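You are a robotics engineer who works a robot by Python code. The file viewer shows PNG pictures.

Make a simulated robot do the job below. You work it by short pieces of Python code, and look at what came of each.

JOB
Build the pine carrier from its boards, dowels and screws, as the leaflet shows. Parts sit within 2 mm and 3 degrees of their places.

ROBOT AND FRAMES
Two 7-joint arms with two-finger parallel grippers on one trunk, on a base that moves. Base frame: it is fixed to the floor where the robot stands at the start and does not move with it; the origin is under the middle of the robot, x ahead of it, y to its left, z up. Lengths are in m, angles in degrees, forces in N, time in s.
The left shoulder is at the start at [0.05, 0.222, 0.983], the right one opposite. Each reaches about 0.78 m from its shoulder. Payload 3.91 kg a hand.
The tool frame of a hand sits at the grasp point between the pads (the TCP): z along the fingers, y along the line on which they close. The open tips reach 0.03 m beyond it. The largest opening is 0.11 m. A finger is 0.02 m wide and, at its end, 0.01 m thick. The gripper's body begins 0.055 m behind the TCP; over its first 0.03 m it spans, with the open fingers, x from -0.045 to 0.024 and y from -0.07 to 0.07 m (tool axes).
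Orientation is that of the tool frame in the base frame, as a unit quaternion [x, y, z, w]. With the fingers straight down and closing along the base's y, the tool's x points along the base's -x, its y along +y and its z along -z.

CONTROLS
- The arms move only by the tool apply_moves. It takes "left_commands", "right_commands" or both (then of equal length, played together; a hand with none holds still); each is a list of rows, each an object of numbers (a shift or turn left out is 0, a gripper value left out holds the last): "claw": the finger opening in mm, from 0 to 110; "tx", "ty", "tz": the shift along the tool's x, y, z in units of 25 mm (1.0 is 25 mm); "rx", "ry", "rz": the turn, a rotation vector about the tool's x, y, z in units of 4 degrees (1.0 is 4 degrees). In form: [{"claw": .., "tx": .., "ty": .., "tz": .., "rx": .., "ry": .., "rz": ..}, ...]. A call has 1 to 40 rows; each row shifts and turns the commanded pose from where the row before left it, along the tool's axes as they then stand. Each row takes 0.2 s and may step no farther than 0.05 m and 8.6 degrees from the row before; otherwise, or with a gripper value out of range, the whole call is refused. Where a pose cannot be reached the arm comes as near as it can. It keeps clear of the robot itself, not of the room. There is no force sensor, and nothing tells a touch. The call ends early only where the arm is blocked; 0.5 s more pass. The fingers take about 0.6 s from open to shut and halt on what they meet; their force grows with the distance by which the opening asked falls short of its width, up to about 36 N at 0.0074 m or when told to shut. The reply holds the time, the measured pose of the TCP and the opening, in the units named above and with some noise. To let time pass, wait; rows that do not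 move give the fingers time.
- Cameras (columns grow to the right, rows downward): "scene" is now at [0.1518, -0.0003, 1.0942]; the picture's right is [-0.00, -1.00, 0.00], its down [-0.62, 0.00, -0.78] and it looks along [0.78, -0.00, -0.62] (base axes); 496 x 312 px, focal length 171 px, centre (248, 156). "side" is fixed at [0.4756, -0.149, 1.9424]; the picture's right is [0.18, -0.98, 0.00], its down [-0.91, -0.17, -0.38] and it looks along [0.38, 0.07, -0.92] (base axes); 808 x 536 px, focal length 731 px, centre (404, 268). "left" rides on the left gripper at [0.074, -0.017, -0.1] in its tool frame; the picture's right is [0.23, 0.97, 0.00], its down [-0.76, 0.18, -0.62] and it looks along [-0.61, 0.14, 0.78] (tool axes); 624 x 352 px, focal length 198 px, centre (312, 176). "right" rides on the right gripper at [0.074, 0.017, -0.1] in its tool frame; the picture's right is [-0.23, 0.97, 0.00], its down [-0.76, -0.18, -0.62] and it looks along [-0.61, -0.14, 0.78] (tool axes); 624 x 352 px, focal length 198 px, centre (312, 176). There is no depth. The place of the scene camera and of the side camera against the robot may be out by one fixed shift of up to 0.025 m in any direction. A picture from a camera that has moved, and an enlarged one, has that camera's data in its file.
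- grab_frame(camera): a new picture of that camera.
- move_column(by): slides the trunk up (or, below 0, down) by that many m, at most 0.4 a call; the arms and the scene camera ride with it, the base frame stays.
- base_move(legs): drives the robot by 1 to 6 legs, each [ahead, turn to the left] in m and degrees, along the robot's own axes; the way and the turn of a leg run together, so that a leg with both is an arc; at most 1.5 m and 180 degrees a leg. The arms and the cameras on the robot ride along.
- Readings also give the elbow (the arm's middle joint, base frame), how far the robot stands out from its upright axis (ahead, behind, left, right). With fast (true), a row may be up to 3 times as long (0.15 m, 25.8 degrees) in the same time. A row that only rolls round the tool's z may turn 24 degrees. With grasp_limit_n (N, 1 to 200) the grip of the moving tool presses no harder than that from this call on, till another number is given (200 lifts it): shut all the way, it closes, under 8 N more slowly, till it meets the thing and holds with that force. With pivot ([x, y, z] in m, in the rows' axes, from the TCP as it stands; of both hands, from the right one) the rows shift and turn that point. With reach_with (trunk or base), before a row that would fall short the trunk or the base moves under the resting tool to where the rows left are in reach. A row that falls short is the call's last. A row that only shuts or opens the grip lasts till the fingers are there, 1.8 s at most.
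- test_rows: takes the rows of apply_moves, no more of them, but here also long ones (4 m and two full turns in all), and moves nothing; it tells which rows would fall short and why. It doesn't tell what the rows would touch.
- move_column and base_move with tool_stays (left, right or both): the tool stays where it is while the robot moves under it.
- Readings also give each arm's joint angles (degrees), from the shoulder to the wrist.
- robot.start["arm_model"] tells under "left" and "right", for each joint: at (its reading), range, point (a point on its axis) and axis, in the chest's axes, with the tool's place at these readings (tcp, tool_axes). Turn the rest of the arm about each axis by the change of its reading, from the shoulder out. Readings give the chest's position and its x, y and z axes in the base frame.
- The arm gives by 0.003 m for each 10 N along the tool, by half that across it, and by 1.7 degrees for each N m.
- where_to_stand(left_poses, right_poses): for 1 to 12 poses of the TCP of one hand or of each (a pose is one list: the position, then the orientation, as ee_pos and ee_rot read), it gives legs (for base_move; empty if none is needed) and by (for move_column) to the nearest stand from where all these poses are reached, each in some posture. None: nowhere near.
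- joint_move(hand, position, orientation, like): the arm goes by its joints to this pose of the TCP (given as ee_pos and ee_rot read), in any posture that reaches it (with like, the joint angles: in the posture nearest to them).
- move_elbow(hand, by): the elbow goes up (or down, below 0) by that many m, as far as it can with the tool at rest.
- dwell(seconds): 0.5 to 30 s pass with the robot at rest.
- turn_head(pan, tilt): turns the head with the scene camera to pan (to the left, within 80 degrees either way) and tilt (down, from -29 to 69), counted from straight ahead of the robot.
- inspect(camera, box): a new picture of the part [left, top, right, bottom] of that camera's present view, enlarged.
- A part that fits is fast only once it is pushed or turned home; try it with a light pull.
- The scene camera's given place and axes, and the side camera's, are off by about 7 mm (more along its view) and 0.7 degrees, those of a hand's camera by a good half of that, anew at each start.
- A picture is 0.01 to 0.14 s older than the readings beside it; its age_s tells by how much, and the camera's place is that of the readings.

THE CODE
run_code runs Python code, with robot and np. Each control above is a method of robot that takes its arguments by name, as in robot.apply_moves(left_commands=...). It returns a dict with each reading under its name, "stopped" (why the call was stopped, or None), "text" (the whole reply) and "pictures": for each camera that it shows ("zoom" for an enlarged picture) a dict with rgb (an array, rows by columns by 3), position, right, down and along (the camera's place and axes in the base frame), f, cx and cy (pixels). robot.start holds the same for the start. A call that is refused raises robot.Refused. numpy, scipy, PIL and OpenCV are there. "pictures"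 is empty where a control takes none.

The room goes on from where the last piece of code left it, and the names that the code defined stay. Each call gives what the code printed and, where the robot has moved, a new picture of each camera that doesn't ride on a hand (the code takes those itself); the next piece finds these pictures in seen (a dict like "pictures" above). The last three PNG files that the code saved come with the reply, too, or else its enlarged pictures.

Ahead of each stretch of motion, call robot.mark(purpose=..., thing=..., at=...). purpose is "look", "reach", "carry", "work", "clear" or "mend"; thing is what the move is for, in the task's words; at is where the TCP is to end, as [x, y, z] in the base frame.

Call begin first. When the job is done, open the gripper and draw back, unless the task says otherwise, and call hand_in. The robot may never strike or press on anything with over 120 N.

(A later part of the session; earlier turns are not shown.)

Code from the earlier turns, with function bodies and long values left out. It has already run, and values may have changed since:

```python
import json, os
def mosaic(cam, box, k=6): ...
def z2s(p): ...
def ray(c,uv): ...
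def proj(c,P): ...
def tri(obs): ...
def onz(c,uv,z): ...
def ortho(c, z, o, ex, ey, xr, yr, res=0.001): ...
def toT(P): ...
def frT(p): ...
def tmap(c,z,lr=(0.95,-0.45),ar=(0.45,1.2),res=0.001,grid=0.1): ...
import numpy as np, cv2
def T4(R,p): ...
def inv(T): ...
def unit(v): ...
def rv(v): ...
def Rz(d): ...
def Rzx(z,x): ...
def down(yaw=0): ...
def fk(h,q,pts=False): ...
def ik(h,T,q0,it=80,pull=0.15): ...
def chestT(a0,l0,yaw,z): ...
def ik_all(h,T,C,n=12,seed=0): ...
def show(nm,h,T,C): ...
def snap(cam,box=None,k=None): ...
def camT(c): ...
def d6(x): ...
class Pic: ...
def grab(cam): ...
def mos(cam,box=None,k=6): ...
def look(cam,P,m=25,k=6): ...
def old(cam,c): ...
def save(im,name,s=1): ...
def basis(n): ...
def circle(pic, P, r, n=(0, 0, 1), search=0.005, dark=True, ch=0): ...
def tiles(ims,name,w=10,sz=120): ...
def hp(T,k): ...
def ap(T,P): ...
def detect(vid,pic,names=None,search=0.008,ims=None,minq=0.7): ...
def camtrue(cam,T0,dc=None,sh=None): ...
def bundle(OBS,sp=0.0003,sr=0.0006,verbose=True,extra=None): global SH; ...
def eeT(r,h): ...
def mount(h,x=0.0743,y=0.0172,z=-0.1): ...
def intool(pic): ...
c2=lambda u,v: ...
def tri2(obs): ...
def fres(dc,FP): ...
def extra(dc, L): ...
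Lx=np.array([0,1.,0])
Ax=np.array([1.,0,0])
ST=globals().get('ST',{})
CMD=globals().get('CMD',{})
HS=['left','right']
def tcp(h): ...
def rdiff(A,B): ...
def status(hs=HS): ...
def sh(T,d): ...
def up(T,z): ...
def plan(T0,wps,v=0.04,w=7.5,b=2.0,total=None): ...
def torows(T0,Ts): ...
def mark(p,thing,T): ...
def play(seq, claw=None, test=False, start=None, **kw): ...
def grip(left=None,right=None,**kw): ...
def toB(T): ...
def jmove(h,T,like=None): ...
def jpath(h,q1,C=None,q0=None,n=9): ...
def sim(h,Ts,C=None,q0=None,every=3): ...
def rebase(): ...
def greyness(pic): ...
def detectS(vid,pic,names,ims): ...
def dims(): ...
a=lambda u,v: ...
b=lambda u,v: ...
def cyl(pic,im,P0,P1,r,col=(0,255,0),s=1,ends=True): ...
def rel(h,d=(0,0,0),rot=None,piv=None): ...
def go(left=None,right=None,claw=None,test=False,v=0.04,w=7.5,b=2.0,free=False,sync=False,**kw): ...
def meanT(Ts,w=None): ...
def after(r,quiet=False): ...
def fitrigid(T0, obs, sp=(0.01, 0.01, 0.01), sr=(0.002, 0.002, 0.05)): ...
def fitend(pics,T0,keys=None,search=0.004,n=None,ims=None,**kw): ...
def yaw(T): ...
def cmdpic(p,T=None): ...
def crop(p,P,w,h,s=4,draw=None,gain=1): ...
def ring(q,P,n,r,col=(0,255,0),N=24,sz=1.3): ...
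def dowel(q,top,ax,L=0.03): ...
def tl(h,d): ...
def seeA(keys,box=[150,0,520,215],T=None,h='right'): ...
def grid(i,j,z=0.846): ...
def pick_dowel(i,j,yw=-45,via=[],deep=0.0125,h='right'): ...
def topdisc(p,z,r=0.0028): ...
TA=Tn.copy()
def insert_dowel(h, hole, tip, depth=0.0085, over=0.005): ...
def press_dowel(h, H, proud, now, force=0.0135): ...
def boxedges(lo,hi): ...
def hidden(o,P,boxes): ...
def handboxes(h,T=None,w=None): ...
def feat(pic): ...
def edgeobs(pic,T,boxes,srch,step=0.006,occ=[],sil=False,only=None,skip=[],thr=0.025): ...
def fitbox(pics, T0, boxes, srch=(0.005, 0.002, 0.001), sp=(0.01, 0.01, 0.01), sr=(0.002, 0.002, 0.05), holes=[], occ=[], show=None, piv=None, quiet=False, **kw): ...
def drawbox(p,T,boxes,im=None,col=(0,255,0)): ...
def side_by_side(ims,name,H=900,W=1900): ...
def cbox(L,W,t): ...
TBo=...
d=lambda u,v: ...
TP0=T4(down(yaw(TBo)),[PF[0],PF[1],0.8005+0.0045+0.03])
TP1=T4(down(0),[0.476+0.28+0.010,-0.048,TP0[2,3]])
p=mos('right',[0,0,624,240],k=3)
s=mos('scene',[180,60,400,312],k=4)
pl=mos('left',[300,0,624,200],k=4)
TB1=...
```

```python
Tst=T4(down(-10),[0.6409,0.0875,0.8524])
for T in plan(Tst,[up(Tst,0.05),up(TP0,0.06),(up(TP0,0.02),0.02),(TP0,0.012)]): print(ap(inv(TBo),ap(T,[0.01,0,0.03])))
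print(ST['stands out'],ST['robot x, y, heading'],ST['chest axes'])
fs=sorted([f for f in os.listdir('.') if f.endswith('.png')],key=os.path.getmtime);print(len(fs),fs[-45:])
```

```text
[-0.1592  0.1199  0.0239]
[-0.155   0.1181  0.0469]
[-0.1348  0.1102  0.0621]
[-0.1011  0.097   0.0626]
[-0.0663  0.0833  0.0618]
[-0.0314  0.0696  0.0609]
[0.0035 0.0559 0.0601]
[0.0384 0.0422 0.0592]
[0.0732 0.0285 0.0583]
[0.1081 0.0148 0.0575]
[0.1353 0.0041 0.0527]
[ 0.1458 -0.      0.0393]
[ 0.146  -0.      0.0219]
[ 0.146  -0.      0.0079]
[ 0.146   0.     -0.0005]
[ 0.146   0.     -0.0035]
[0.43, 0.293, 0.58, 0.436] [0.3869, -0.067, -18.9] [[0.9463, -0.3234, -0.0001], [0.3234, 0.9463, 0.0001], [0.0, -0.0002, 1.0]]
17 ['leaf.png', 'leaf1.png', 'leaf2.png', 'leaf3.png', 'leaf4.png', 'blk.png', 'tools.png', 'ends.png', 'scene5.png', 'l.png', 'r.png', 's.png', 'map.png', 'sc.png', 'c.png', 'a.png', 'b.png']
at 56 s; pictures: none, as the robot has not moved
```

```python
lib=r'''
def drive(legs,**kw):
    C0=ST['C'].copy();r=after(robot.base_move(legs=[[float(a),float(b)] for a,b in legs],**kw));D=flat(ST['C'])@inv(flat(C0))
    stay={'left':['left'],'right':['right'],'both':HS}.get(kw.get('tool_stays'),[])
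    for h in HS:
        if h not in stay: CMD[h]=D@CMD[h]
    return r
def flat(C): return T4(Rz(yaw(C)),[C[0,3],C[1,3],0])
def column(by,**kw):
    z0=ST['C'][2,3];r=after(robot.move_column(by=float(by),**kw))
    stay={'left':['left'],'right':['right'],'both':HS}.get(kw.get('tool_stays'),[])
    for h in HS:
        if h not in stay: CMD[h]=up(CMD[h],ST['C'][2,3]-z0)
    return r
'''
open('lib9.py','w').write(lib);exec(lib)
T1=sh(CMD['right'],[0.022,0,0.004]);mark('clear','bottom board',up(T1,0.09))
go(right=[(T1,0.012),(up(T1,0.09),0.03)],claw={'right':{4:50}});status(['right'])
s=mos('scene',[230,120,350,290],k=6)
TB2=fitbox([s],TB1,cbox(.28,.147,.016),srch=(0.004,0.002),sp=(.02,.02,.003),sr=(.02,.02,.05),occ=handboxes('right'))
C2=chestT(0.06,0.064,0,1.17)
for nm,x in [('cam left',Lx),('cam right',-Lx)]:
    Tp=T4(Rzx(Ax,x),[0.44,-0.028,0.81])
    for q,m,e in ik_all('right',Tp,C2)[:3]:
        print(nm,q.round(),m.round(),e)
        if m>10: sim('right',plan(Tp,[sh(Tp,[0.09,0,0]),sh(Tp,[0.07,0,0.08]),T4(down(0),[0.45,0.03,1.12])]),C2,q,every=4)
```

```text
right p=[ 0.7881 -0.0477  0.9287] z=[ 0.003 -0.001 -1.   ] x=[-1.     0.002 -0.003] w=49.9 q=[  94   35 -105  110  -91   77 -105] | meas-cmd mm [ 0.09  0.25 -0.27] deg [-0.03 -0.15 -0.11] elb [ 0.695 -0.312  1.187]
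t 58.2 chest [0.387 0.064 1.171] yaw -0.0
box p [ 0.6256 -0.028   0.8075] shift mm [ 0.97 -0.24 -0.22] rot [ 0.42  0.56 -0.16] sd [0.1  0.09 0.36] [0.28 0.18 0.05] holes 0
    0y-z+:-0.03(46) 0y+z-:-0.06(46) 0y+z+:0.15(46) 0x-z+:0.04(24) 0x+z+:0.06(24) 0x-y+:-0.55(2) 0x+y+:-0.38(2)
cam left [ -9.  20. -51. 100.  87.  53.  14.] 43.0 [ 0.0778 -0.2465  0.8869]
   0 [ -8.  19. -50.  99.  87.  52.  14.] err 0.000 elb [ 0.08 -0.24  0.89]
   4 [ -3.  15. -41. 105. 103.  43.  -4.] err 0.000 elb [ 0.11 -0.22  0.88]
   8 [ 11.  30. -49. 128. 154.  59. -49.] err 0.000 elb [ 0.18 -0.29  0.91]
   9 [ 18.  33. -51. 132. 164.  66. -56.] err 0.014 elb [ 0.2  -0.31  0.93]
   10 [ 16.  27. -42. 135. 164.  72. -72.] err 0.081 elb [ 0.2  -0.28  0.91]
   11 [   2.   -9.  -19.  136.  164.   83. -120.] err 0.087 elb [ 0.14 -0.1   0.88]
   12 [   4.  -23.  -13.  136.  164.   94. -140.] err 0.067 elb [ 0.15 -0.04  0.9 ]
   13 [  11.  -23.  -12.  134.  164.  105. -143.] err 0.060 elb [ 0.18 -0.04  0.91]
   14 [  18.  -23.  -12.  132.  164.  115. -145.] err 0.054 elb [ 0.21 -0.04  0.92]
   15 [  26.  -23.  -12.  129.  164.  115. -148.] err 0.080 elb [ 0.25 -0.04  0.93]
   16 [  33.  -23.  -11.  126.  164.  115. -152.] err 0.131 elb [ 0.27 -0.04  0.95]
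   17 [  40.  -23.  -10.  123.  159.  115. -159.] err 0.195 elb [ 0.3  -0.04  0.97]
   18 [  48.  -23.   -7.  120.  142.  115. -172.] err 0.276 elb [ 0.33 -0.04  1.  ]
   19 [  55.  -23.   -7.  119.  135.  115. -172.] err 0.348 elb [ 0.34 -0.04  1.03]
   20 [  61.  -23.   -6.  118.  128.  115. -172.] err 0.420 elb [ 0.36 -0.04  1.06]
   21 [  65.  -23.   -6.  119.  118.  115. -172.] err 0.488 elb [ 0.37 -0.04  1.07]
   22 [  63.  -23.   -8.  122.  106.  115. -172.] err 0.529 elb [ 0.36 -0.04  1.07]
cam left [-29. -10. -16. 100.  28.  21.  47.] 13.0 [-0.0127 -0.1017  0.904 ]
   0 [-26.  -8. -18.  99.  36.  21.  41.] err 0.000 elb [-0.   -0.11  0.9 ]
   4 [-18. -16. -12. 105.  70.   7.   1.] err 0.000 elb [ 0.04 -0.07  0.89]
   5 [-22. -23.  -6. 112.  35.  -8.  25.] err 0.025 elb [ 0.03 -0.04  0.91]
   6 [-21. -23. -10. 118.   6. -18.  53.] err 0.003 elb [ 0.03 -0.04  0.91]
   8 [-11.  -2. -22. 128. -13. -45.  82.] err 0.000 elb [ 0.07 -0.14  0.88]
   12 [ 19.  13. -31. 135.  11. -92.  84.] err 0.000 elb [ 0.22 -0.22  0.9 ]
   16 [ 73.  33. -62. 125.  65. -94. 104.] err 0.000 elb [ 0.36 -0.3   1.1 ]
   20 [109.  25. -88. 104. 106. -91.  84.] err 0.000 elb [ 0.37 -0.27  1.26]
   22 [114.  21. -92.  98. 113. -93.  78.] err 0.000 elb [ 0.37 -0.25  1.29]
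cam left [ -21.    8.  -33.  100. -111.  -36. -160.] 12.0 [ 0.0213 -0.1865  0.8866]
   0 [ -20.    5.  -30.   99. -114.  -33. -159.] err 0.000 elb [ 0.02 -0.17  0.89]
   4 [ -19.  -20.   -9.  105. -136.   -4. -156.] err 0.000 elb [ 0.04 -0.05  0.9 ]
   5 [ -22.  -23.   -7.  112. -153.    7. -146.] err 0.016 elb [ 0.03 -0.04  0.91]
   6 [ -22.  -23.   -8.  118. -164.   18. -139.] err 0.017 elb [ 0.03 -0.04  0.91]
   7 [ -21.  -23.   -8.  124. -164.   31. -141.] err 0.022 elb [ 0.03 -0.04  0.91]
   8 [ -19.  -23.   -9.  129. -164.   43. -140.] err 0.040 elb [ 0.04 -0.04  0.91]
   9 [ -15.  -23.  -11.  133. -164.   56. -137.] err 0.081 elb [ 0.06 -0.04  0.9 ]
   10 [   0.    4.  -24.  136. -164.   72. -103.] err 0.117 elb [ 0.13 -0.17  0.87]
   11 [  26.   30.  -46.  135. -164.   79.  -72.] err 0.046 elb [ 0.24 -0.3   0.94]
   12 [  42.   36.  -56.  135. -158.   83.  -66.] err 0.000 elb [ 0.29 -0.32  0.99]
   16 [  90.   38.  -80.  125. -108.   80.  -71.] err 0.000 elb [ 0.36 -0.32  1.17]
   20 [113.  25. -92. 104. -72.  87. -97.] err 0.000 elb [ 0.37 -0.27  1.28]
   22 [ 117.   21.  -96.   98.  -64.   90. -104.] err 0.000 elb [ 0.36 -0.25  1.3 ]
cam right [ -3.  24. -59. 100. -87. -60.  14.] 44.0 [ 0.1056 -0.2644  0.8912]
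   0 [ -2.  24. -59.  99. -86. -59.  14.] err 0.000 elb [ 0.11 -0.26  0.89]
   4 [  6.  22. -53. 105. -71. -55.   0.] err 0.000 elb [ 0.15 -0.26  0.89]
   8 [  5.   6. -46. 119. -54. -76. -23.] err 0.000 elb [ 0.15 -0.17  0.87]
   12 [  14.  -16.  -40.  120.  -52. -105.  -30.] err 0.000 elb [ 0.19 -0.06  0.9 ]
   14 [  22.  -23.  -34.  117.  -53. -115.  -30.] err 0.025 elb [ 0.23 -0.03  0.93]
   15 [  26.  -23.  -30.  115.  -56. -115.  -31.] err 0.077 elb [ 0.24 -0.03  0.93]
   16 [  31.  -23.  -25.  113.  -60. -115.  -33.] err 0.135 elb [ 0.26 -0.03  0.95]
   17 [  37.  -23.  -20.  110.  -66. -115.  -37.] err 0.201 elb [ 0.29 -0.04  0.96]
   18 [  44.  -23.  -14.  108.  -76. -115.  -42.] err 0.276 elb [ 0.31 -0.04  0.99]
   19 [  53.  -23.   -7.  105.  -90. -115.  -49.] err 0.352 elb [ 0.34 -0.04  1.02]
   20 [  62.  -23.    0.  101. -106. -115.  -55.] err 0.416 elb [ 0.36 -0.04  1.06]
   21 [  68.  -23.    7.   99. -117. -115.  -61.] err 0.448 elb [ 0.37 -0.04  1.09]
   22 [  71.  -23.    9.   98. -121. -115.  -63.] err 0.456 elb [ 0.38 -0.04  1.1 ]
cam right [ -30.  -16.  -11.  100.    6.   19. -115.] 7.0 [-0.0158 -0.0735  0.9131]
at 58 s; pictures: scene, side, 729_zoom.png, 730_zoom.png, 731_zoom.png
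```

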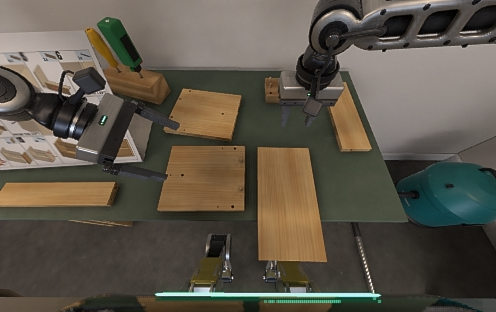

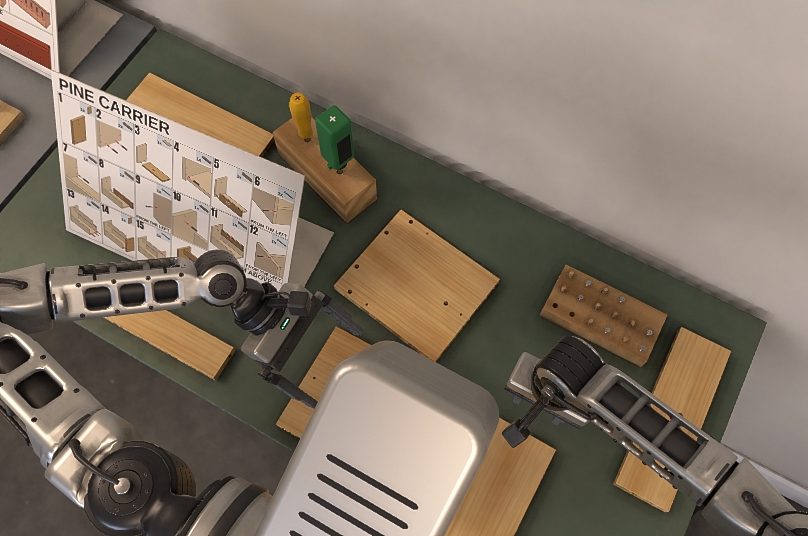

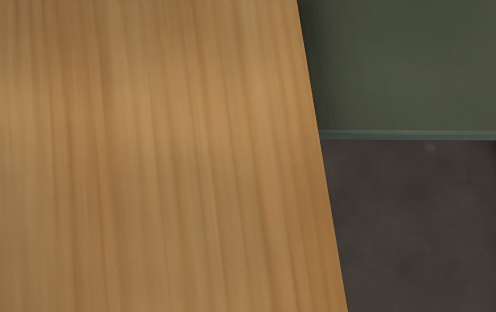

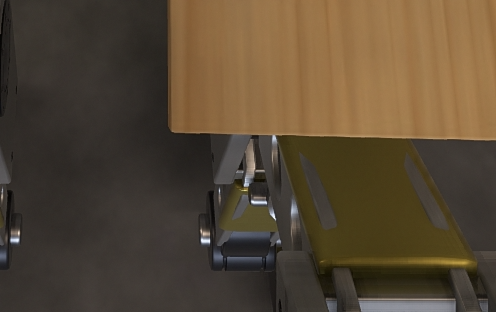

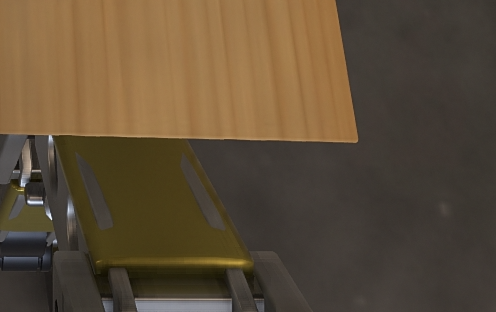

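```python
Tp=T4(Rzx(Ax,-Lx),[0.425,-0.028,0.8095]);qp,e_=ik('right',inv(C2)@Tp,[5,26,-65,100,-82,-62,14]);print(qp,e_)
jpath('right',qp,C2)
wp=[sh(Tp,[0.105,0,0]),sh(Tp,[0.10,0,0.05]),T4(Rzx([1,0,-1],-Lx),[0.52,-0.03,1.02]),T4(down(100),[0.47,-0.01,1.11]),T4(down(180),[0.42,0.06,1.11])]
Ts=plan(Tp,wp);sim('right',Ts,C2,qp,every=3)
print([round(min(ap(T,[x,y,0.235])[2] for x in(-.074,.074) for y in(-.008,.008)),3) for T in Ts])
mark('reach','bottom board',Tp)
drive([[-0.33,0]]);status()
```

```text
[ -2.7005  25.883  -62.434  101.1207 -87.1848 -63.6491  14.7003] 2.0955000055363631e-16
  tip [ 0.46  -0.048  0.897] z [ 0. -0. -1.] wrist [ 0.459 -0.048  1.117] elb [ 0.365 -0.313  1.183]
  tip [0.435 0.042 0.867] z [-0.07  0.36 -0.93] wrist [ 0.45  -0.038  1.071] elb [ 0.365 -0.307  1.131]
  tip [0.416 0.119 0.865] z [-0.09  0.67 -0.73] wrist [ 0.436 -0.03   1.026] elb [ 0.355 -0.302  1.079]
  tip [0.414 0.171 0.882] z [-0.01  0.89 -0.46] wrist [ 0.416 -0.024  0.983] elb [ 0.334 -0.297  1.029]
  tip [0.43  0.193 0.901] z [ 0.18  0.97 -0.19] wrist [ 0.391 -0.02   0.942] elb [ 0.303 -0.292  0.985]
  tip [0.457 0.179 0.908] z [0.44 0.9  0.02] wrist [ 0.36  -0.018  0.904] elb [ 0.262 -0.286  0.948]
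  tip [0.481 0.133 0.893] z [0.71 0.69 0.11] wrist [ 0.324 -0.019  0.868] elb [ 0.215 -0.282  0.919]
  tip [0.485 0.06  0.857] z [0.92 0.38 0.09] wrist [ 0.282 -0.022  0.837] elb [ 0.162 -0.277  0.901]
  tip [ 0.455 -0.028  0.809] z [ 1.  0. -0.] wrist [ 0.235 -0.028  0.81 ] elb [ 0.106 -0.272  0.894]
   0 [ -2.  25. -62. 100. -86. -63.  15.] err 0.000 elb [ 0.11 -0.27  0.89]
   3 [  9.  22. -57.  94. -77. -55.  11.] err 0.000 elb [ 0.16 -0.25  0.89]
   6 [ 10.  22. -48. 118. -39. -64. -29.] err 0.000 elb [ 0.17 -0.25  0.89]
   9 [ 25.  10. -37. 127.  -8. -99. -54.] err 0.000 elb [ 0.25 -0.2   0.91]
   11 [  46.   14.  -40.  123.   19. -115.  -43.] err 0.023 elb [ 0.33 -0.22  0.98]
   12 [  68.   27.  -57.  120.   50. -111.  -22.] err 0.000 elb [ 0.37 -0.28  1.08]
   15 [106.  30. -88. 106.  98. -93. -22.] err 0.000 elb [ 0.37 -0.29  1.25]
   18 [113.  26. -93. 100. 112. -93. -39.] err 0.000 elb [ 0.37 -0.27  1.28]
   21 [114.  23. -93. 101. 112. -92. -58.] err 0.000 elb [ 0.37 -0.26  1.28]
   24 [114.  20. -92. 101. 113. -92. -76.] err 0.000 elb [ 0.37 -0.24  1.28]
   27 [113.  17. -91. 102. 113. -91. -93.] err 0.000 elb [ 0.38 -0.23  1.29]
   28 [114.  17. -91. 102. 113. -91. -95.] err 0.000 elb [ 0.38 -0.22  1.29]
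[np.float64(0.802), np.float64(0.802), np.float64(0.803), np.float64(0.82), np.float64(0.841), np.float64(0.847), np.float64(0.844), np.float64(0.842), np.float64(0.842), np.float64(0.844), np.float64(0.845), np.float64(0.843), np.float64(0.841), np.float64(0.843), np.float64(0.849), np.float64(0.858), np.float64(0.869), np.float64(0.875), np.float64(0.875), np.float64(0.875), np.float64(0.875), np.float64(0.875), np.float64(0.875), np.float64(0.875), np.float64(0.875), np.float64(0.875), np.float64(0.875), np.float64(0.875), np.float64(0.875)]
left p=[0.3599 0.2523 0.9503] z=[-0.001 -0.743 -0.669] x=[ 0.    -0.669  0.743] w=109.9 q=[  90   84 -111  129  122  -45  112] | meas-cmd mm [0.21 0.92 0.3 ] deg [-0.01  0.06 -0.2 ] elb [0.161 0.581 1.165]
right p=[ 0.4571 -0.0469  0.928 ] z=[ 0.001 -0.    -1.   ] x=[-1.    -0.001 -0.001] w=49.9 q=[  94   35 -105  110  -91   77 -105] | meas-cmd mm [-1.48 -0.49 -1.04] deg [-0.01 -0.05 -0.13] elb [ 0.363 -0.313  1.184]
t 60.6 chest [0.057 0.064 1.172] yaw 0.1
at 61 s; pictures: scene, side
```

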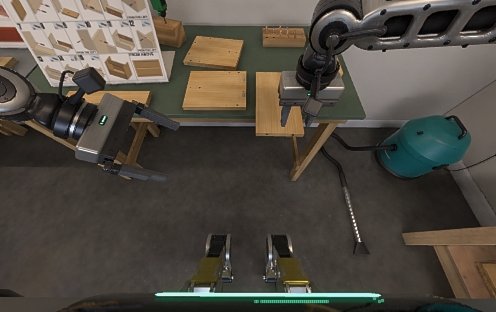

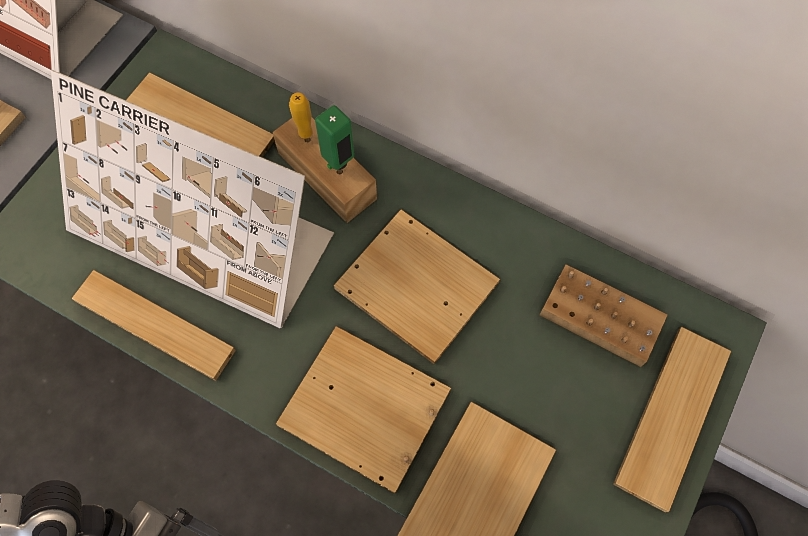

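```python
Tq=T4(Rzx(Ax,-Lx),[0.41,-0.12,0.83]);qq,e_=ik('right',inv(ST['C'])@Tq,[-3,26,-55,110,-87,-50,14]);print(qq,e_);jpath('right',qq)
s1=look('side',[ap(TB2,[.14,.08,0]),ap(TB2,[.14,-.08,0]),ap(TB2,[-.05,.08,0]),hp(TA,'hs'),hp(TA,'s+'),hp(TA,'s-')],m=10)
s2=look('scene',[ap(TB2,[.14,.08,0]),ap(TB2,[-.14,-.08,0]),hp(TA,'hs'),hp(TA,'s+'),hp(TA,'s-')],m=10)
BH=[([sx*.14,y,0],[sx,0,0],.004) for sx in(-1,1) for y in(-.04,.04)]
TB3=fitbox([s1,s2],TB2,cbox(.28,.147,.016),srch=(0.004,0.002),sp=(.02,.02,.003),sr=(.002,.002,.05),holes=BH,occ=handboxes('right'),show='a')
for p in [s1,s2]: fitend([p],TA)
```

```text
[ -9.9909  42.293  -54.8804 111.8476 -86.2505 -61.0928  21.7629] 2.2887833992611187e-16
  tip [ 0.457 -0.046  0.899] z [ 0. -0. -1.] wrist [ 0.457 -0.046  1.119] elb [ 0.363 -0.311  1.185]
  tip [0.428 0.036 0.869] z [-0.08  0.37 -0.93] wrist [ 0.445 -0.046  1.073] elb [ 0.358 -0.315  1.129]
  tip [0.41  0.102 0.869] z [-0.09  0.68 -0.72] wrist [ 0.429 -0.049  1.028] elb [ 0.341 -0.319  1.077]
  tip [0.41  0.141 0.885] z [ 0.01  0.89 -0.46] wrist [ 0.407 -0.054  0.986] elb [ 0.312 -0.323  1.031]
  tip [0.429 0.147 0.901] z [ 0.22  0.95 -0.21] wrist [ 0.38  -0.063  0.947] elb [ 0.275 -0.328  0.992]
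  tip [0.456 0.118 0.904] z [ 0.49  0.87 -0.03] wrist [ 0.348 -0.073  0.91 ] elb [ 0.231 -0.332  0.963]
  tip [0.475 0.058 0.889] z [0.75 0.66 0.05] wrist [ 0.31  -0.087  0.878] elb [ 0.182 -0.337  0.944]
  tip [ 0.473 -0.025  0.861] z [0.93 0.35 0.05] wrist [ 0.267 -0.102  0.851] elb [ 0.13  -0.341  0.937]
  tip [ 0.44 -0.12  0.83] z [ 1.  0. -0.] wrist [ 0.22 -0.12  0.83] elb [ 0.08  -0.346  0.942]
box p [ 0.6263 -0.0284  0.808 ] shift mm [ 0.68 -0.33  0.48] rot [-0.1   0.12 -0.1 ] sd [0.12 0.05 0.27] [0.1  0.06 0.03] holes 2
    0y-z+:0.09(19) 0y+z+:0.04(33) 0x+z+:0.01(24) 1y-z+:-0.15(16) 1y+z-:-0.17(46) 1y+z+:0.51(46) 1x-z-:0.12(24) 1x-z+:0.24(23) 1x+z+:-0.41(10) 1x-y-:-0.10(2) 1x-y+:0.38(2) 1x+y+:-0.08(2)
fit ['s+', 's-', 'hd', 'ss+', 'ss-', 'hs'] rms px 0.04 p [0.6806 0.0798 0.8184] yaw 90.10 sd mm [0.13 0.1  0.73]
fit ['s+', 's-', 'hd', 'ss+', 'ss-', 'hs'] rms px 0.06 p [0.68   0.08   0.8168] yaw 90.12 sd mm [0.84 0.2  0.75]
at 61 s; pictures: a.png
```

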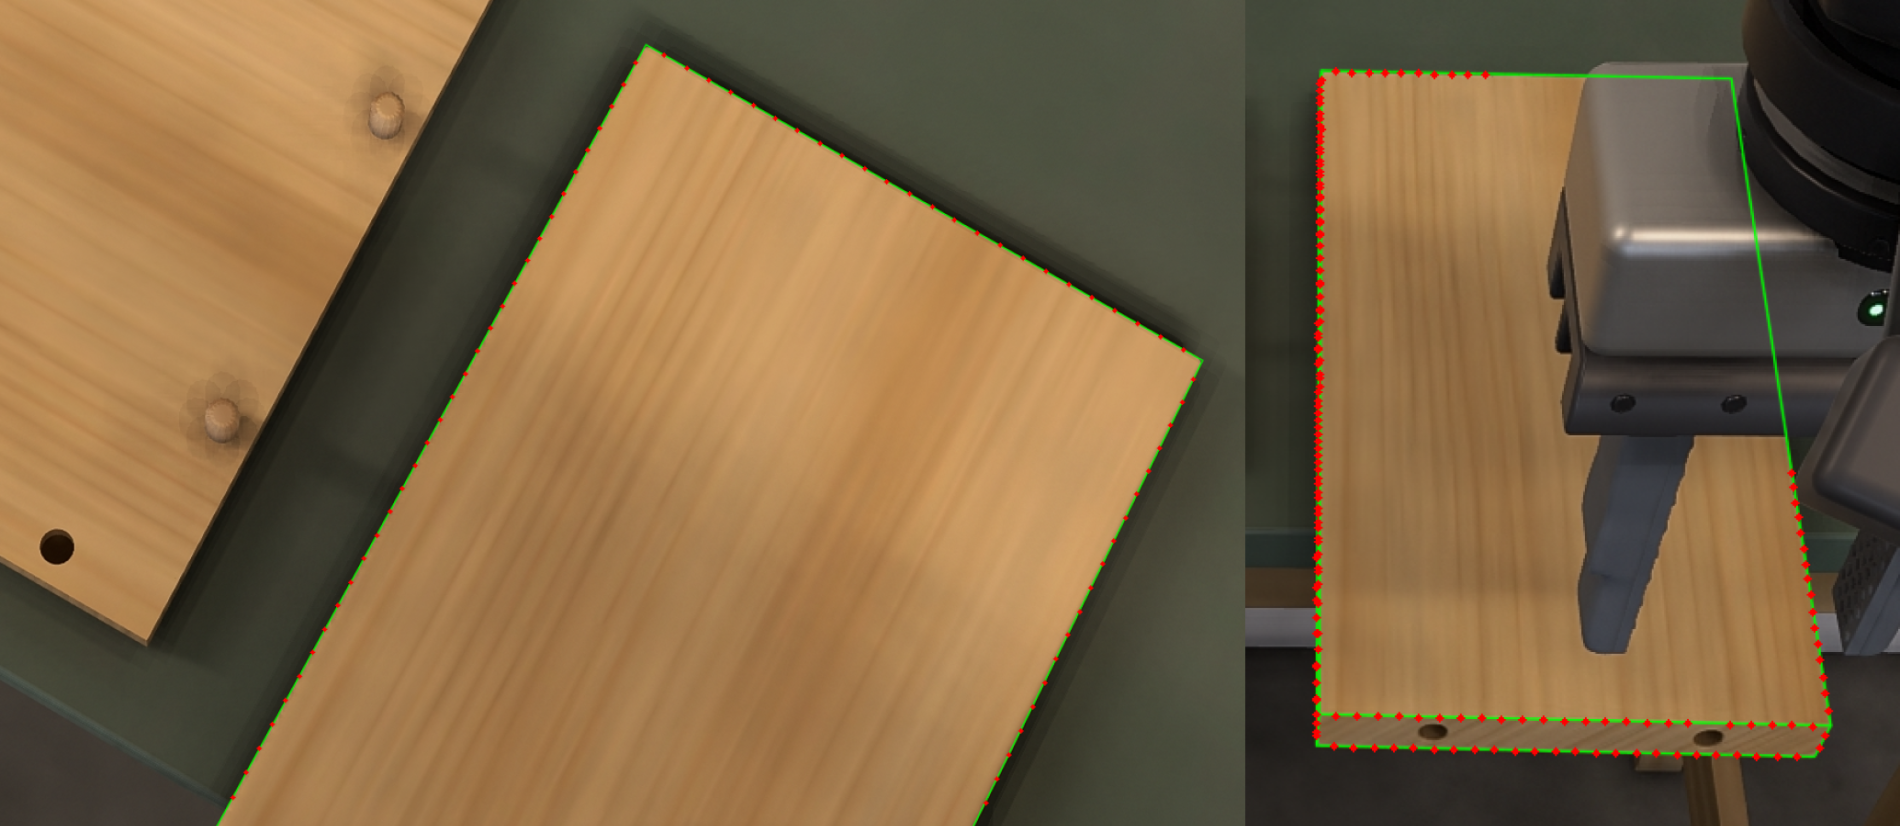

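```python
Tq=T4(Rzx(Ax,-Lx),[0.39,-0.115,0.85]);qq,e_=ik('right',inv(ST['C'])@Tq,qq)
Rp=Rzx(TB3[:3,0]*[1,1,0],-Lx);End=ap(TB3,[-0.14,0,0]);End[2]=0.8085
Tpin=T4(Rp,End+Rp[:,2]*(0.075-0.03));Tpre=T4(Rp,End-Rp[:,2]*0.045)
mark('reach','bottom board',Tpin)
jmove('right',Tq,like=qq);status(['right'])
go(right=[sh(Tpre,[-0.02,0,0]),(Tpre,0.02)],claw={'right':45});status(['right'])
p=cmdpic(mos('right',[120,0,520,225],k=4))
TB4=fitbox([p],TB3,cbox(.28,.147,.016),srch=(0.004,0.002),sp=(.005,.005,.005),sr=(.005,.005,.01),holes=BH,occ=handboxes('right',CMD['right']),show='a',piv=[-.14,0,0])
print('end in tool',ap(inv(CMD['right'])@TB4,[-.14,0,0])*1e3)
```

```text
right p=[ 0.3893 -0.1157  0.8497] z=[1.    0.002 0.003] x=[ 0.002 -1.    -0.001] w=49.9 q=[-12  44 -56 118 -86 -64  18] | meas-cmd mm [-0.71 -0.72 -0.31] deg [ 0.05 -0.18  0.1 ] elb [ 0.072 -0.356  0.952]
t 64.6 chest [0.057 0.064 1.171] yaw 0.1
right p=[ 0.4407 -0.0242  0.8091] z=[ 1.    -0.019 -0.004] x=[-0.019 -1.    -0.002] w=45.0 q=[ -3  23 -59  99 -87 -61  14] | meas-cmd mm [-0.61  0.49  0.59] deg [0.09 0.2  0.04] elb [ 0.105 -0.258  0.886]
t 66.3 chest [0.057 0.064 1.171] yaw 0.1
box p [ 0.6274 -0.0303  0.8102] shift mm [ 1.15 -2.07 -0.01] rot [-0.09 -0.91  0.05] sd [0.14 0.05 0.04] [0.05 0.03 0.02] holes 2
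    0y-z-:0.18(46) 0y-z+:-0.14(46) 0y+z-:0.41(45) 0x-z-:-0.01(24) 0x-z+:-0.41(23) 0x+z-:-0.12(24) 0x-y-:0.17(2) 0x+y-:0.09(2)
end in tool [ 2.0431  0.8932 46.1893]
at 66 s; pictures: scene, side, a.png
```

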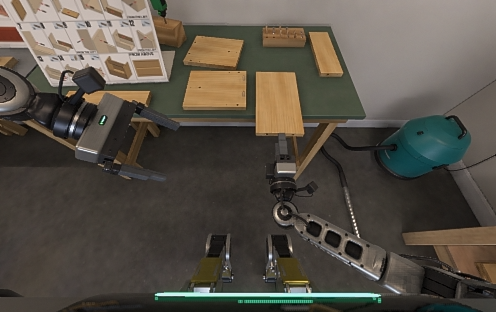

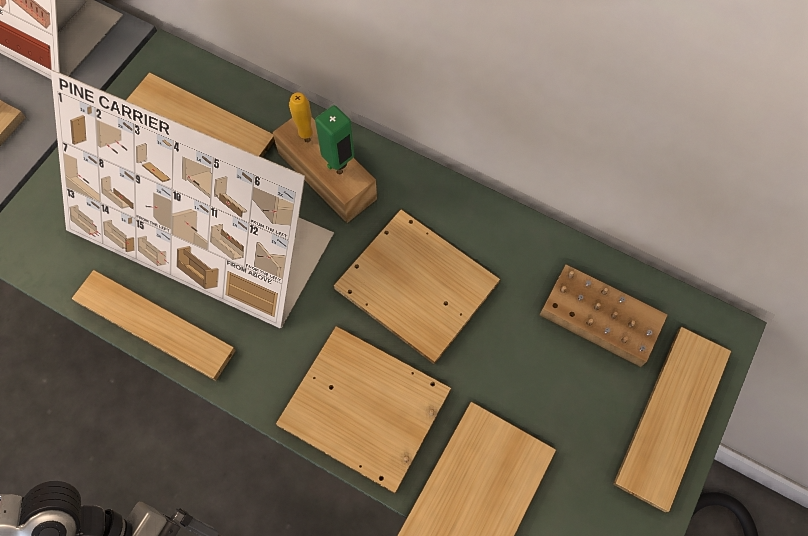

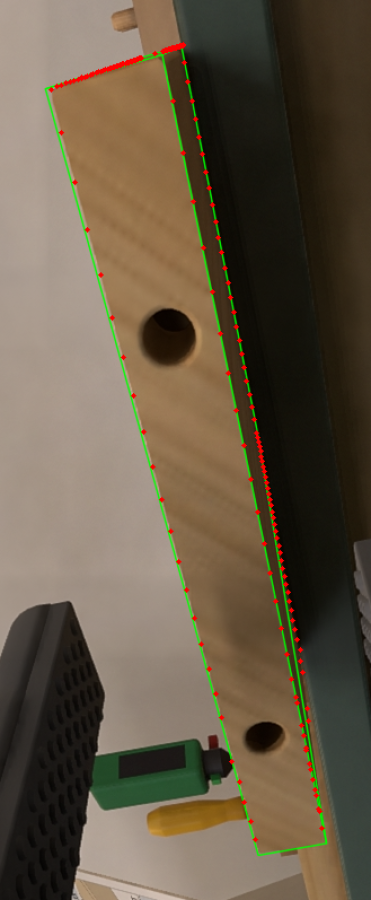

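```python
T1=tl('right',[0.002,0.0006,0.01]);T2=tl('right',[0.002,0.0006,0.090])
mark('reach','bottom board',T2)
go(right=[(T1,0.01),(tl('right',[0.002,0.0006,0.07]),0.02),(T2,0.01)]);status(['right'])
grip(right=0);status(['right'])
s2=look('scene',[ap(TB2,[.14,.08,0]),ap(TB2,[-.14,-.08,0])],m=10)
s1=look('side',[ap(TB2,[.14,.08,0]),ap(TB2,[.14,-.08,0]),ap(TB2,[-.05,.08,0])],m=10)
TB5=fitbox([s1,s2],TB3,cbox(.28,.147,.016),srch=(0.004,0.002),sp=(.02,.02,.003),sr=(.01,.01,.05),occ=handboxes('right'))
GB=inv(CMD['right'])@TB5;print(GB)
Tn=CMD['right'].copy()
wp=[(sh(Tn,[0,0,0.03]),0.015),sh(Tn,[0.01,0,0.08]),T4(Rzx([1,0,-1],-Lx),[0.53,-0.04,1.04]),T4(down(105),[0.47,-0.02,1.125]),T4(down(180),[0.42,0.06,1.125])]
go(right=wp,test=True,w=6)
```

```text
right p=[ 0.5298 -0.0272  0.8084] z=[ 1.    -0.02  -0.003] x=[-0.02  -1.     0.001] w=45.0 q=[  8  18 -54  87 -82 -53  15] | meas-cmd mm [-1.44  1.25  0.45] deg [-0.03  0.17  0.01] elb [ 0.159 -0.234  0.888]
t 68.4 chest [0.057 0.064 1.171] yaw 0.1
right p=[ 0.5304 -0.0275  0.8081] z=[ 1.    -0.02  -0.001] x=[-0.02  -1.    -0.001] w=15.8 q=[  8  18 -54  87 -82 -53  15] | meas-cmd mm [-0.86  0.95  0.21] deg [ 0.04  0.04 -0.03] elb [ 0.159 -0.234  0.888]
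t 69.2 chest [0.057 0.064 1.171] yaw 0.1
box p [ 0.6264 -0.0285  0.8075] shift mm [ 0.15 -0.12 -0.55] rot [-0.03  0.1   0.03] sd [0.11 0.05 0.22] [0.17 0.07 0.04] holes 0
    0y-z+:0.14(19) 0y+z+:0.05(33) 0x+z+:-0.01(24) 1y-z+:-0.17(46) 1y+z-:-0.54(46) 1y+z+:0.23(46) 1x-z-:-0.19(9) 1x-z+:0.05(10) 1x+z+:0.05(24) 1x-y-:-0.12(2) 1x-y+:0.36(2) 1x+y+:-0.02(2)
[[-0.0005 -1.     -0.0011 -0.0019]
 [-0.001   0.0011 -1.      0.0004]
 [ 1.     -0.0005 -0.001   0.0951]
 [ 0.      0.      0.      1.    ]]
34 rows: every row is in reach
at 69 s; pictures: scene, side, 779_zoom.png, 780_zoom.png, 781_zoom.png
```

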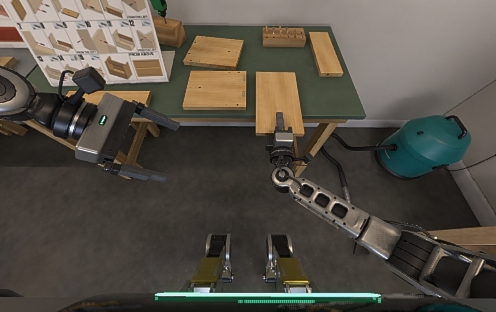

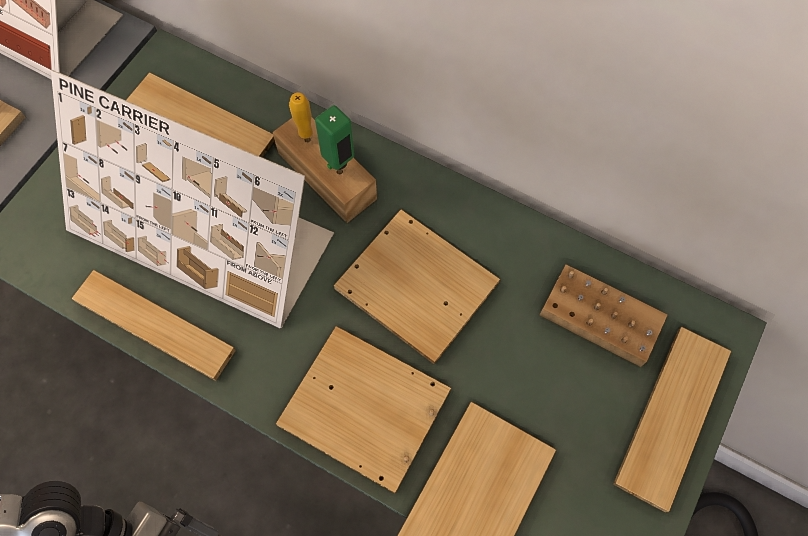

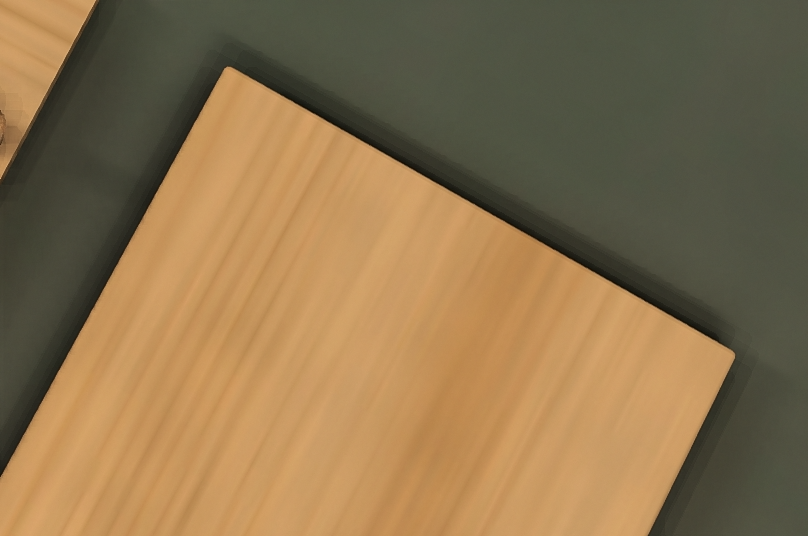

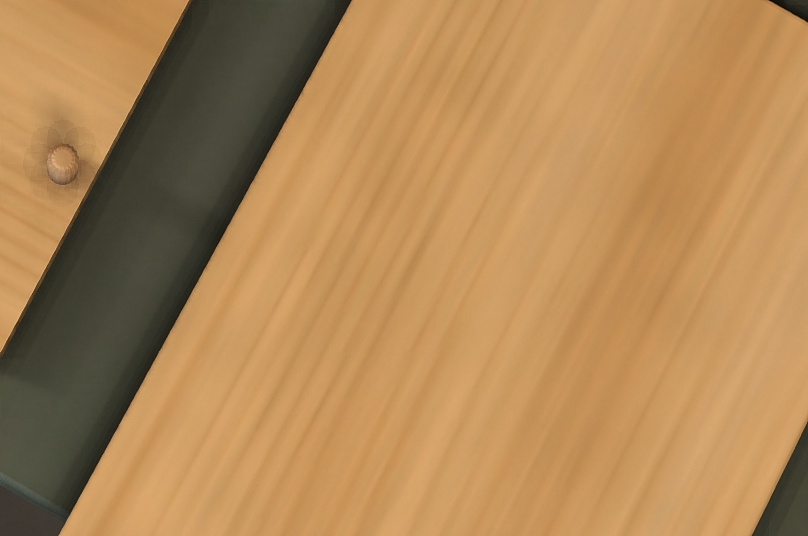

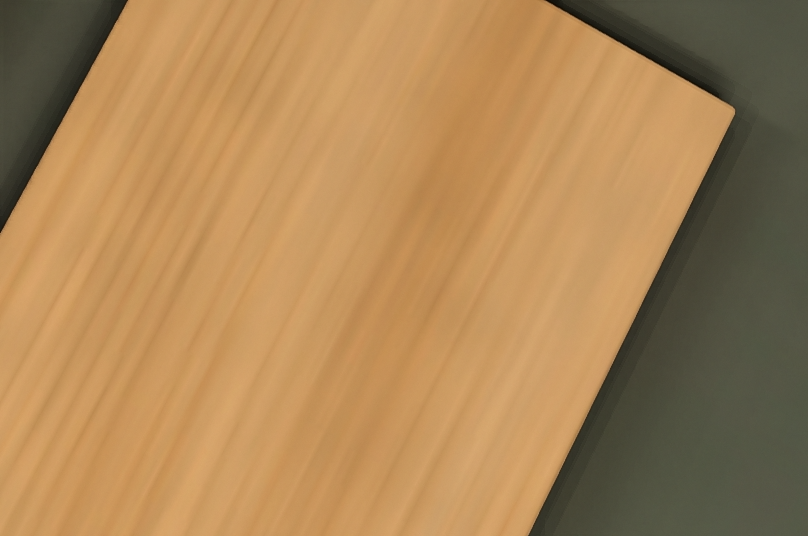

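```python
def nopic(): save(np.zeros((4,4,3),np.uint8),'n')
mark('carry','bottom board',[0.68,0.088,1.085])
go(right=[(sh(Tn,[0,0,0.03]),0.015)]);status(['right'])
s2=look('scene',[ap(TB2,[.14,.08,0.03]),ap(TB2,[-.14,-.08,0])],m=10)
TB6=fitbox([s2],CMD['right']@GB,cbox(.28,.147,.016),srch=(0.008,0.004,0.002),sp=(.003,.003,.003),sr=(.02,.05,.02),occ=handboxes('right'),piv=[-.1,0,0])
droop=np.abs(rdiff(TB6,CMD['right']@GB)).max()
if droop<3:
    go(right=wp[1:],w=6);status()
nopic()
```

```text
right p=[ 0.53   -0.0269  0.8368] z=[ 1.    -0.019 -0.005] x=[-0.019 -1.    -0.002] w=15.8 q=[  8  19 -52  94 -77 -52   8] | meas-cmd mm [-1.28  1.62 -1.06] deg [0.11 0.28 0.03] elb [ 0.156 -0.241  0.89 ]
t 70.3 chest [0.058 0.064 1.171] yaw 0.1
box p [ 0.6263 -0.0279  0.8351] shift mm [-0.14  0.63 -1.38] rot [-0.04  0.57 -0.  ] sd [0.47 0.15 0.53] [0.2  0.08 0.05] holes 0
    0y-z+:-0.02(46) 0y+z-:-0.35(46) 0y+z+:0.35(46) 0x-z-:-0.13(9) 0x-z+:0.10(10) 0x+z+:0.04(24) 0x-y-:0.02(2) 0x-y+:-0.04(2) 0x+y+:-0.28(2)
left p=[0.3596 0.2523 0.9501] z=[-0.    -0.743 -0.669] x=[ 0.001 -0.669  0.743] w=109.9 q=[  89   84 -110  129  122  -45  112] | meas-cmd mm [-0.05  0.95  0.06] deg [-0.03  0.05 -0.14] elb [0.16  0.579 1.164]
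right p=[0.4193 0.0594 1.1255] z=[-0. -0. -1.] x=[ 1.    -0.002 -0.   ] w=15.8 q=[ 106   16  -80  100  108 -101  -92] | meas-cmd mm [-0.69 -0.57  0.47] deg [-0.    0.02 -0.14] elb [ 0.389 -0.219  1.257]
t 77.0 chest [0.057 0.064 1.172] yaw 0.1
at 77 s; pictures: scene, side
```

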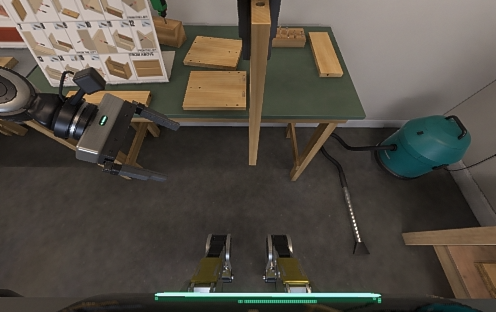

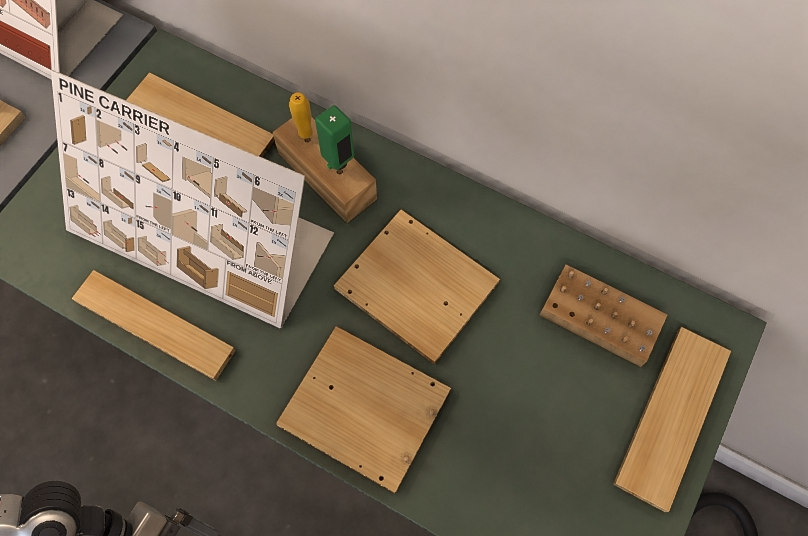

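```python
drive([[0.245,0]])
TAc=T4(Rz(90.1),[0.6804,0.0798,0.8168])
# bottom board frame: x down along its length, y along w, z along -h or +h
GB=T4(np.array([[0,-1,0],[0,0,-1],[1,0,0.]]),[-0.001,0,0.0955])
def bottom_home(TA,s=1): return TA@T4(np.array([[0,0,s],[0,s,0],[-1,0,0.]]),[0.008,0,0.14])
print(CMD['right']@GB,bottom_home(TAc,1))
Th=bottom_home(TAc,1)@inv(GB);print(Th)
mark('carry','bottom board',Th)
go(right=[up(Th,0.05),(up(Th,0.029),0.012)],v=0.02);status()
pl=mos('left',[60,0,480,200]);pr=cmdpic(mos('right',[120,0,480,220]));ps=look('scene',[[0.6,0.3,0.816],[0.77,0.0,0.816],[0.6,0.05,1.12],[0.77,0.1,1.12]],m=8);pd=look('side',[[0.6,0.3,0.816],[0.77,0.0,0.816],[0.6,0.05,0.816],[0.77,0.3,0.816]],m=8)
save(pl,'a',0.7);save(pr,'b',0.7);side_by_side([ps,pd],'c')
```

```text
[[ 0.     -1.     -0.0017  0.6628]
 [ 0.     -0.0017  1.      0.0623]
 [-1.      0.      0.      1.0295]
 [ 0.      0.      0.      1.    ]] [[ 0.     -1.     -0.0017  0.6804]
 [ 0.     -0.0017  1.      0.0878]
 [-1.      0.      0.      0.9568]
 [ 0.      0.      0.      1.    ]]
[[ 1.      0.0017  0.      0.6814]
 [ 0.0017 -1.      0.      0.0878]
 [ 0.      0.     -1.      1.0523]
 [ 0.      0.      0.      1.    ]]
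left p=[0.6032 0.2529 0.9503] z=[ 0.001 -0.743 -0.669] x=[ 0.001 -0.669  0.743] w=109.9 q=[  89   84 -110  129  122  -45  112] | meas-cmd mm [ 0.11 -0.72  0.27] deg [ 0.01 -0.02 -0.2 ] elb [0.403 0.581 1.163]
right p=[0.6803 0.0877 1.0817] z=[ 0.    -0.001 -1.   ] x=[ 1.    -0.003  0.   ] w=15.8 q=[101  11 -84  96 102 -97 -94] | meas-cmd mm [-1.11 -0.15  0.35] deg [-0.04 -0.03 -0.27] elb [ 0.643 -0.195  1.231]
t 81.0 chest [0.301 0.066 1.172] yaw 0.2
at 81 s; pictures: scene, side, a.png, b.png, c.png
```

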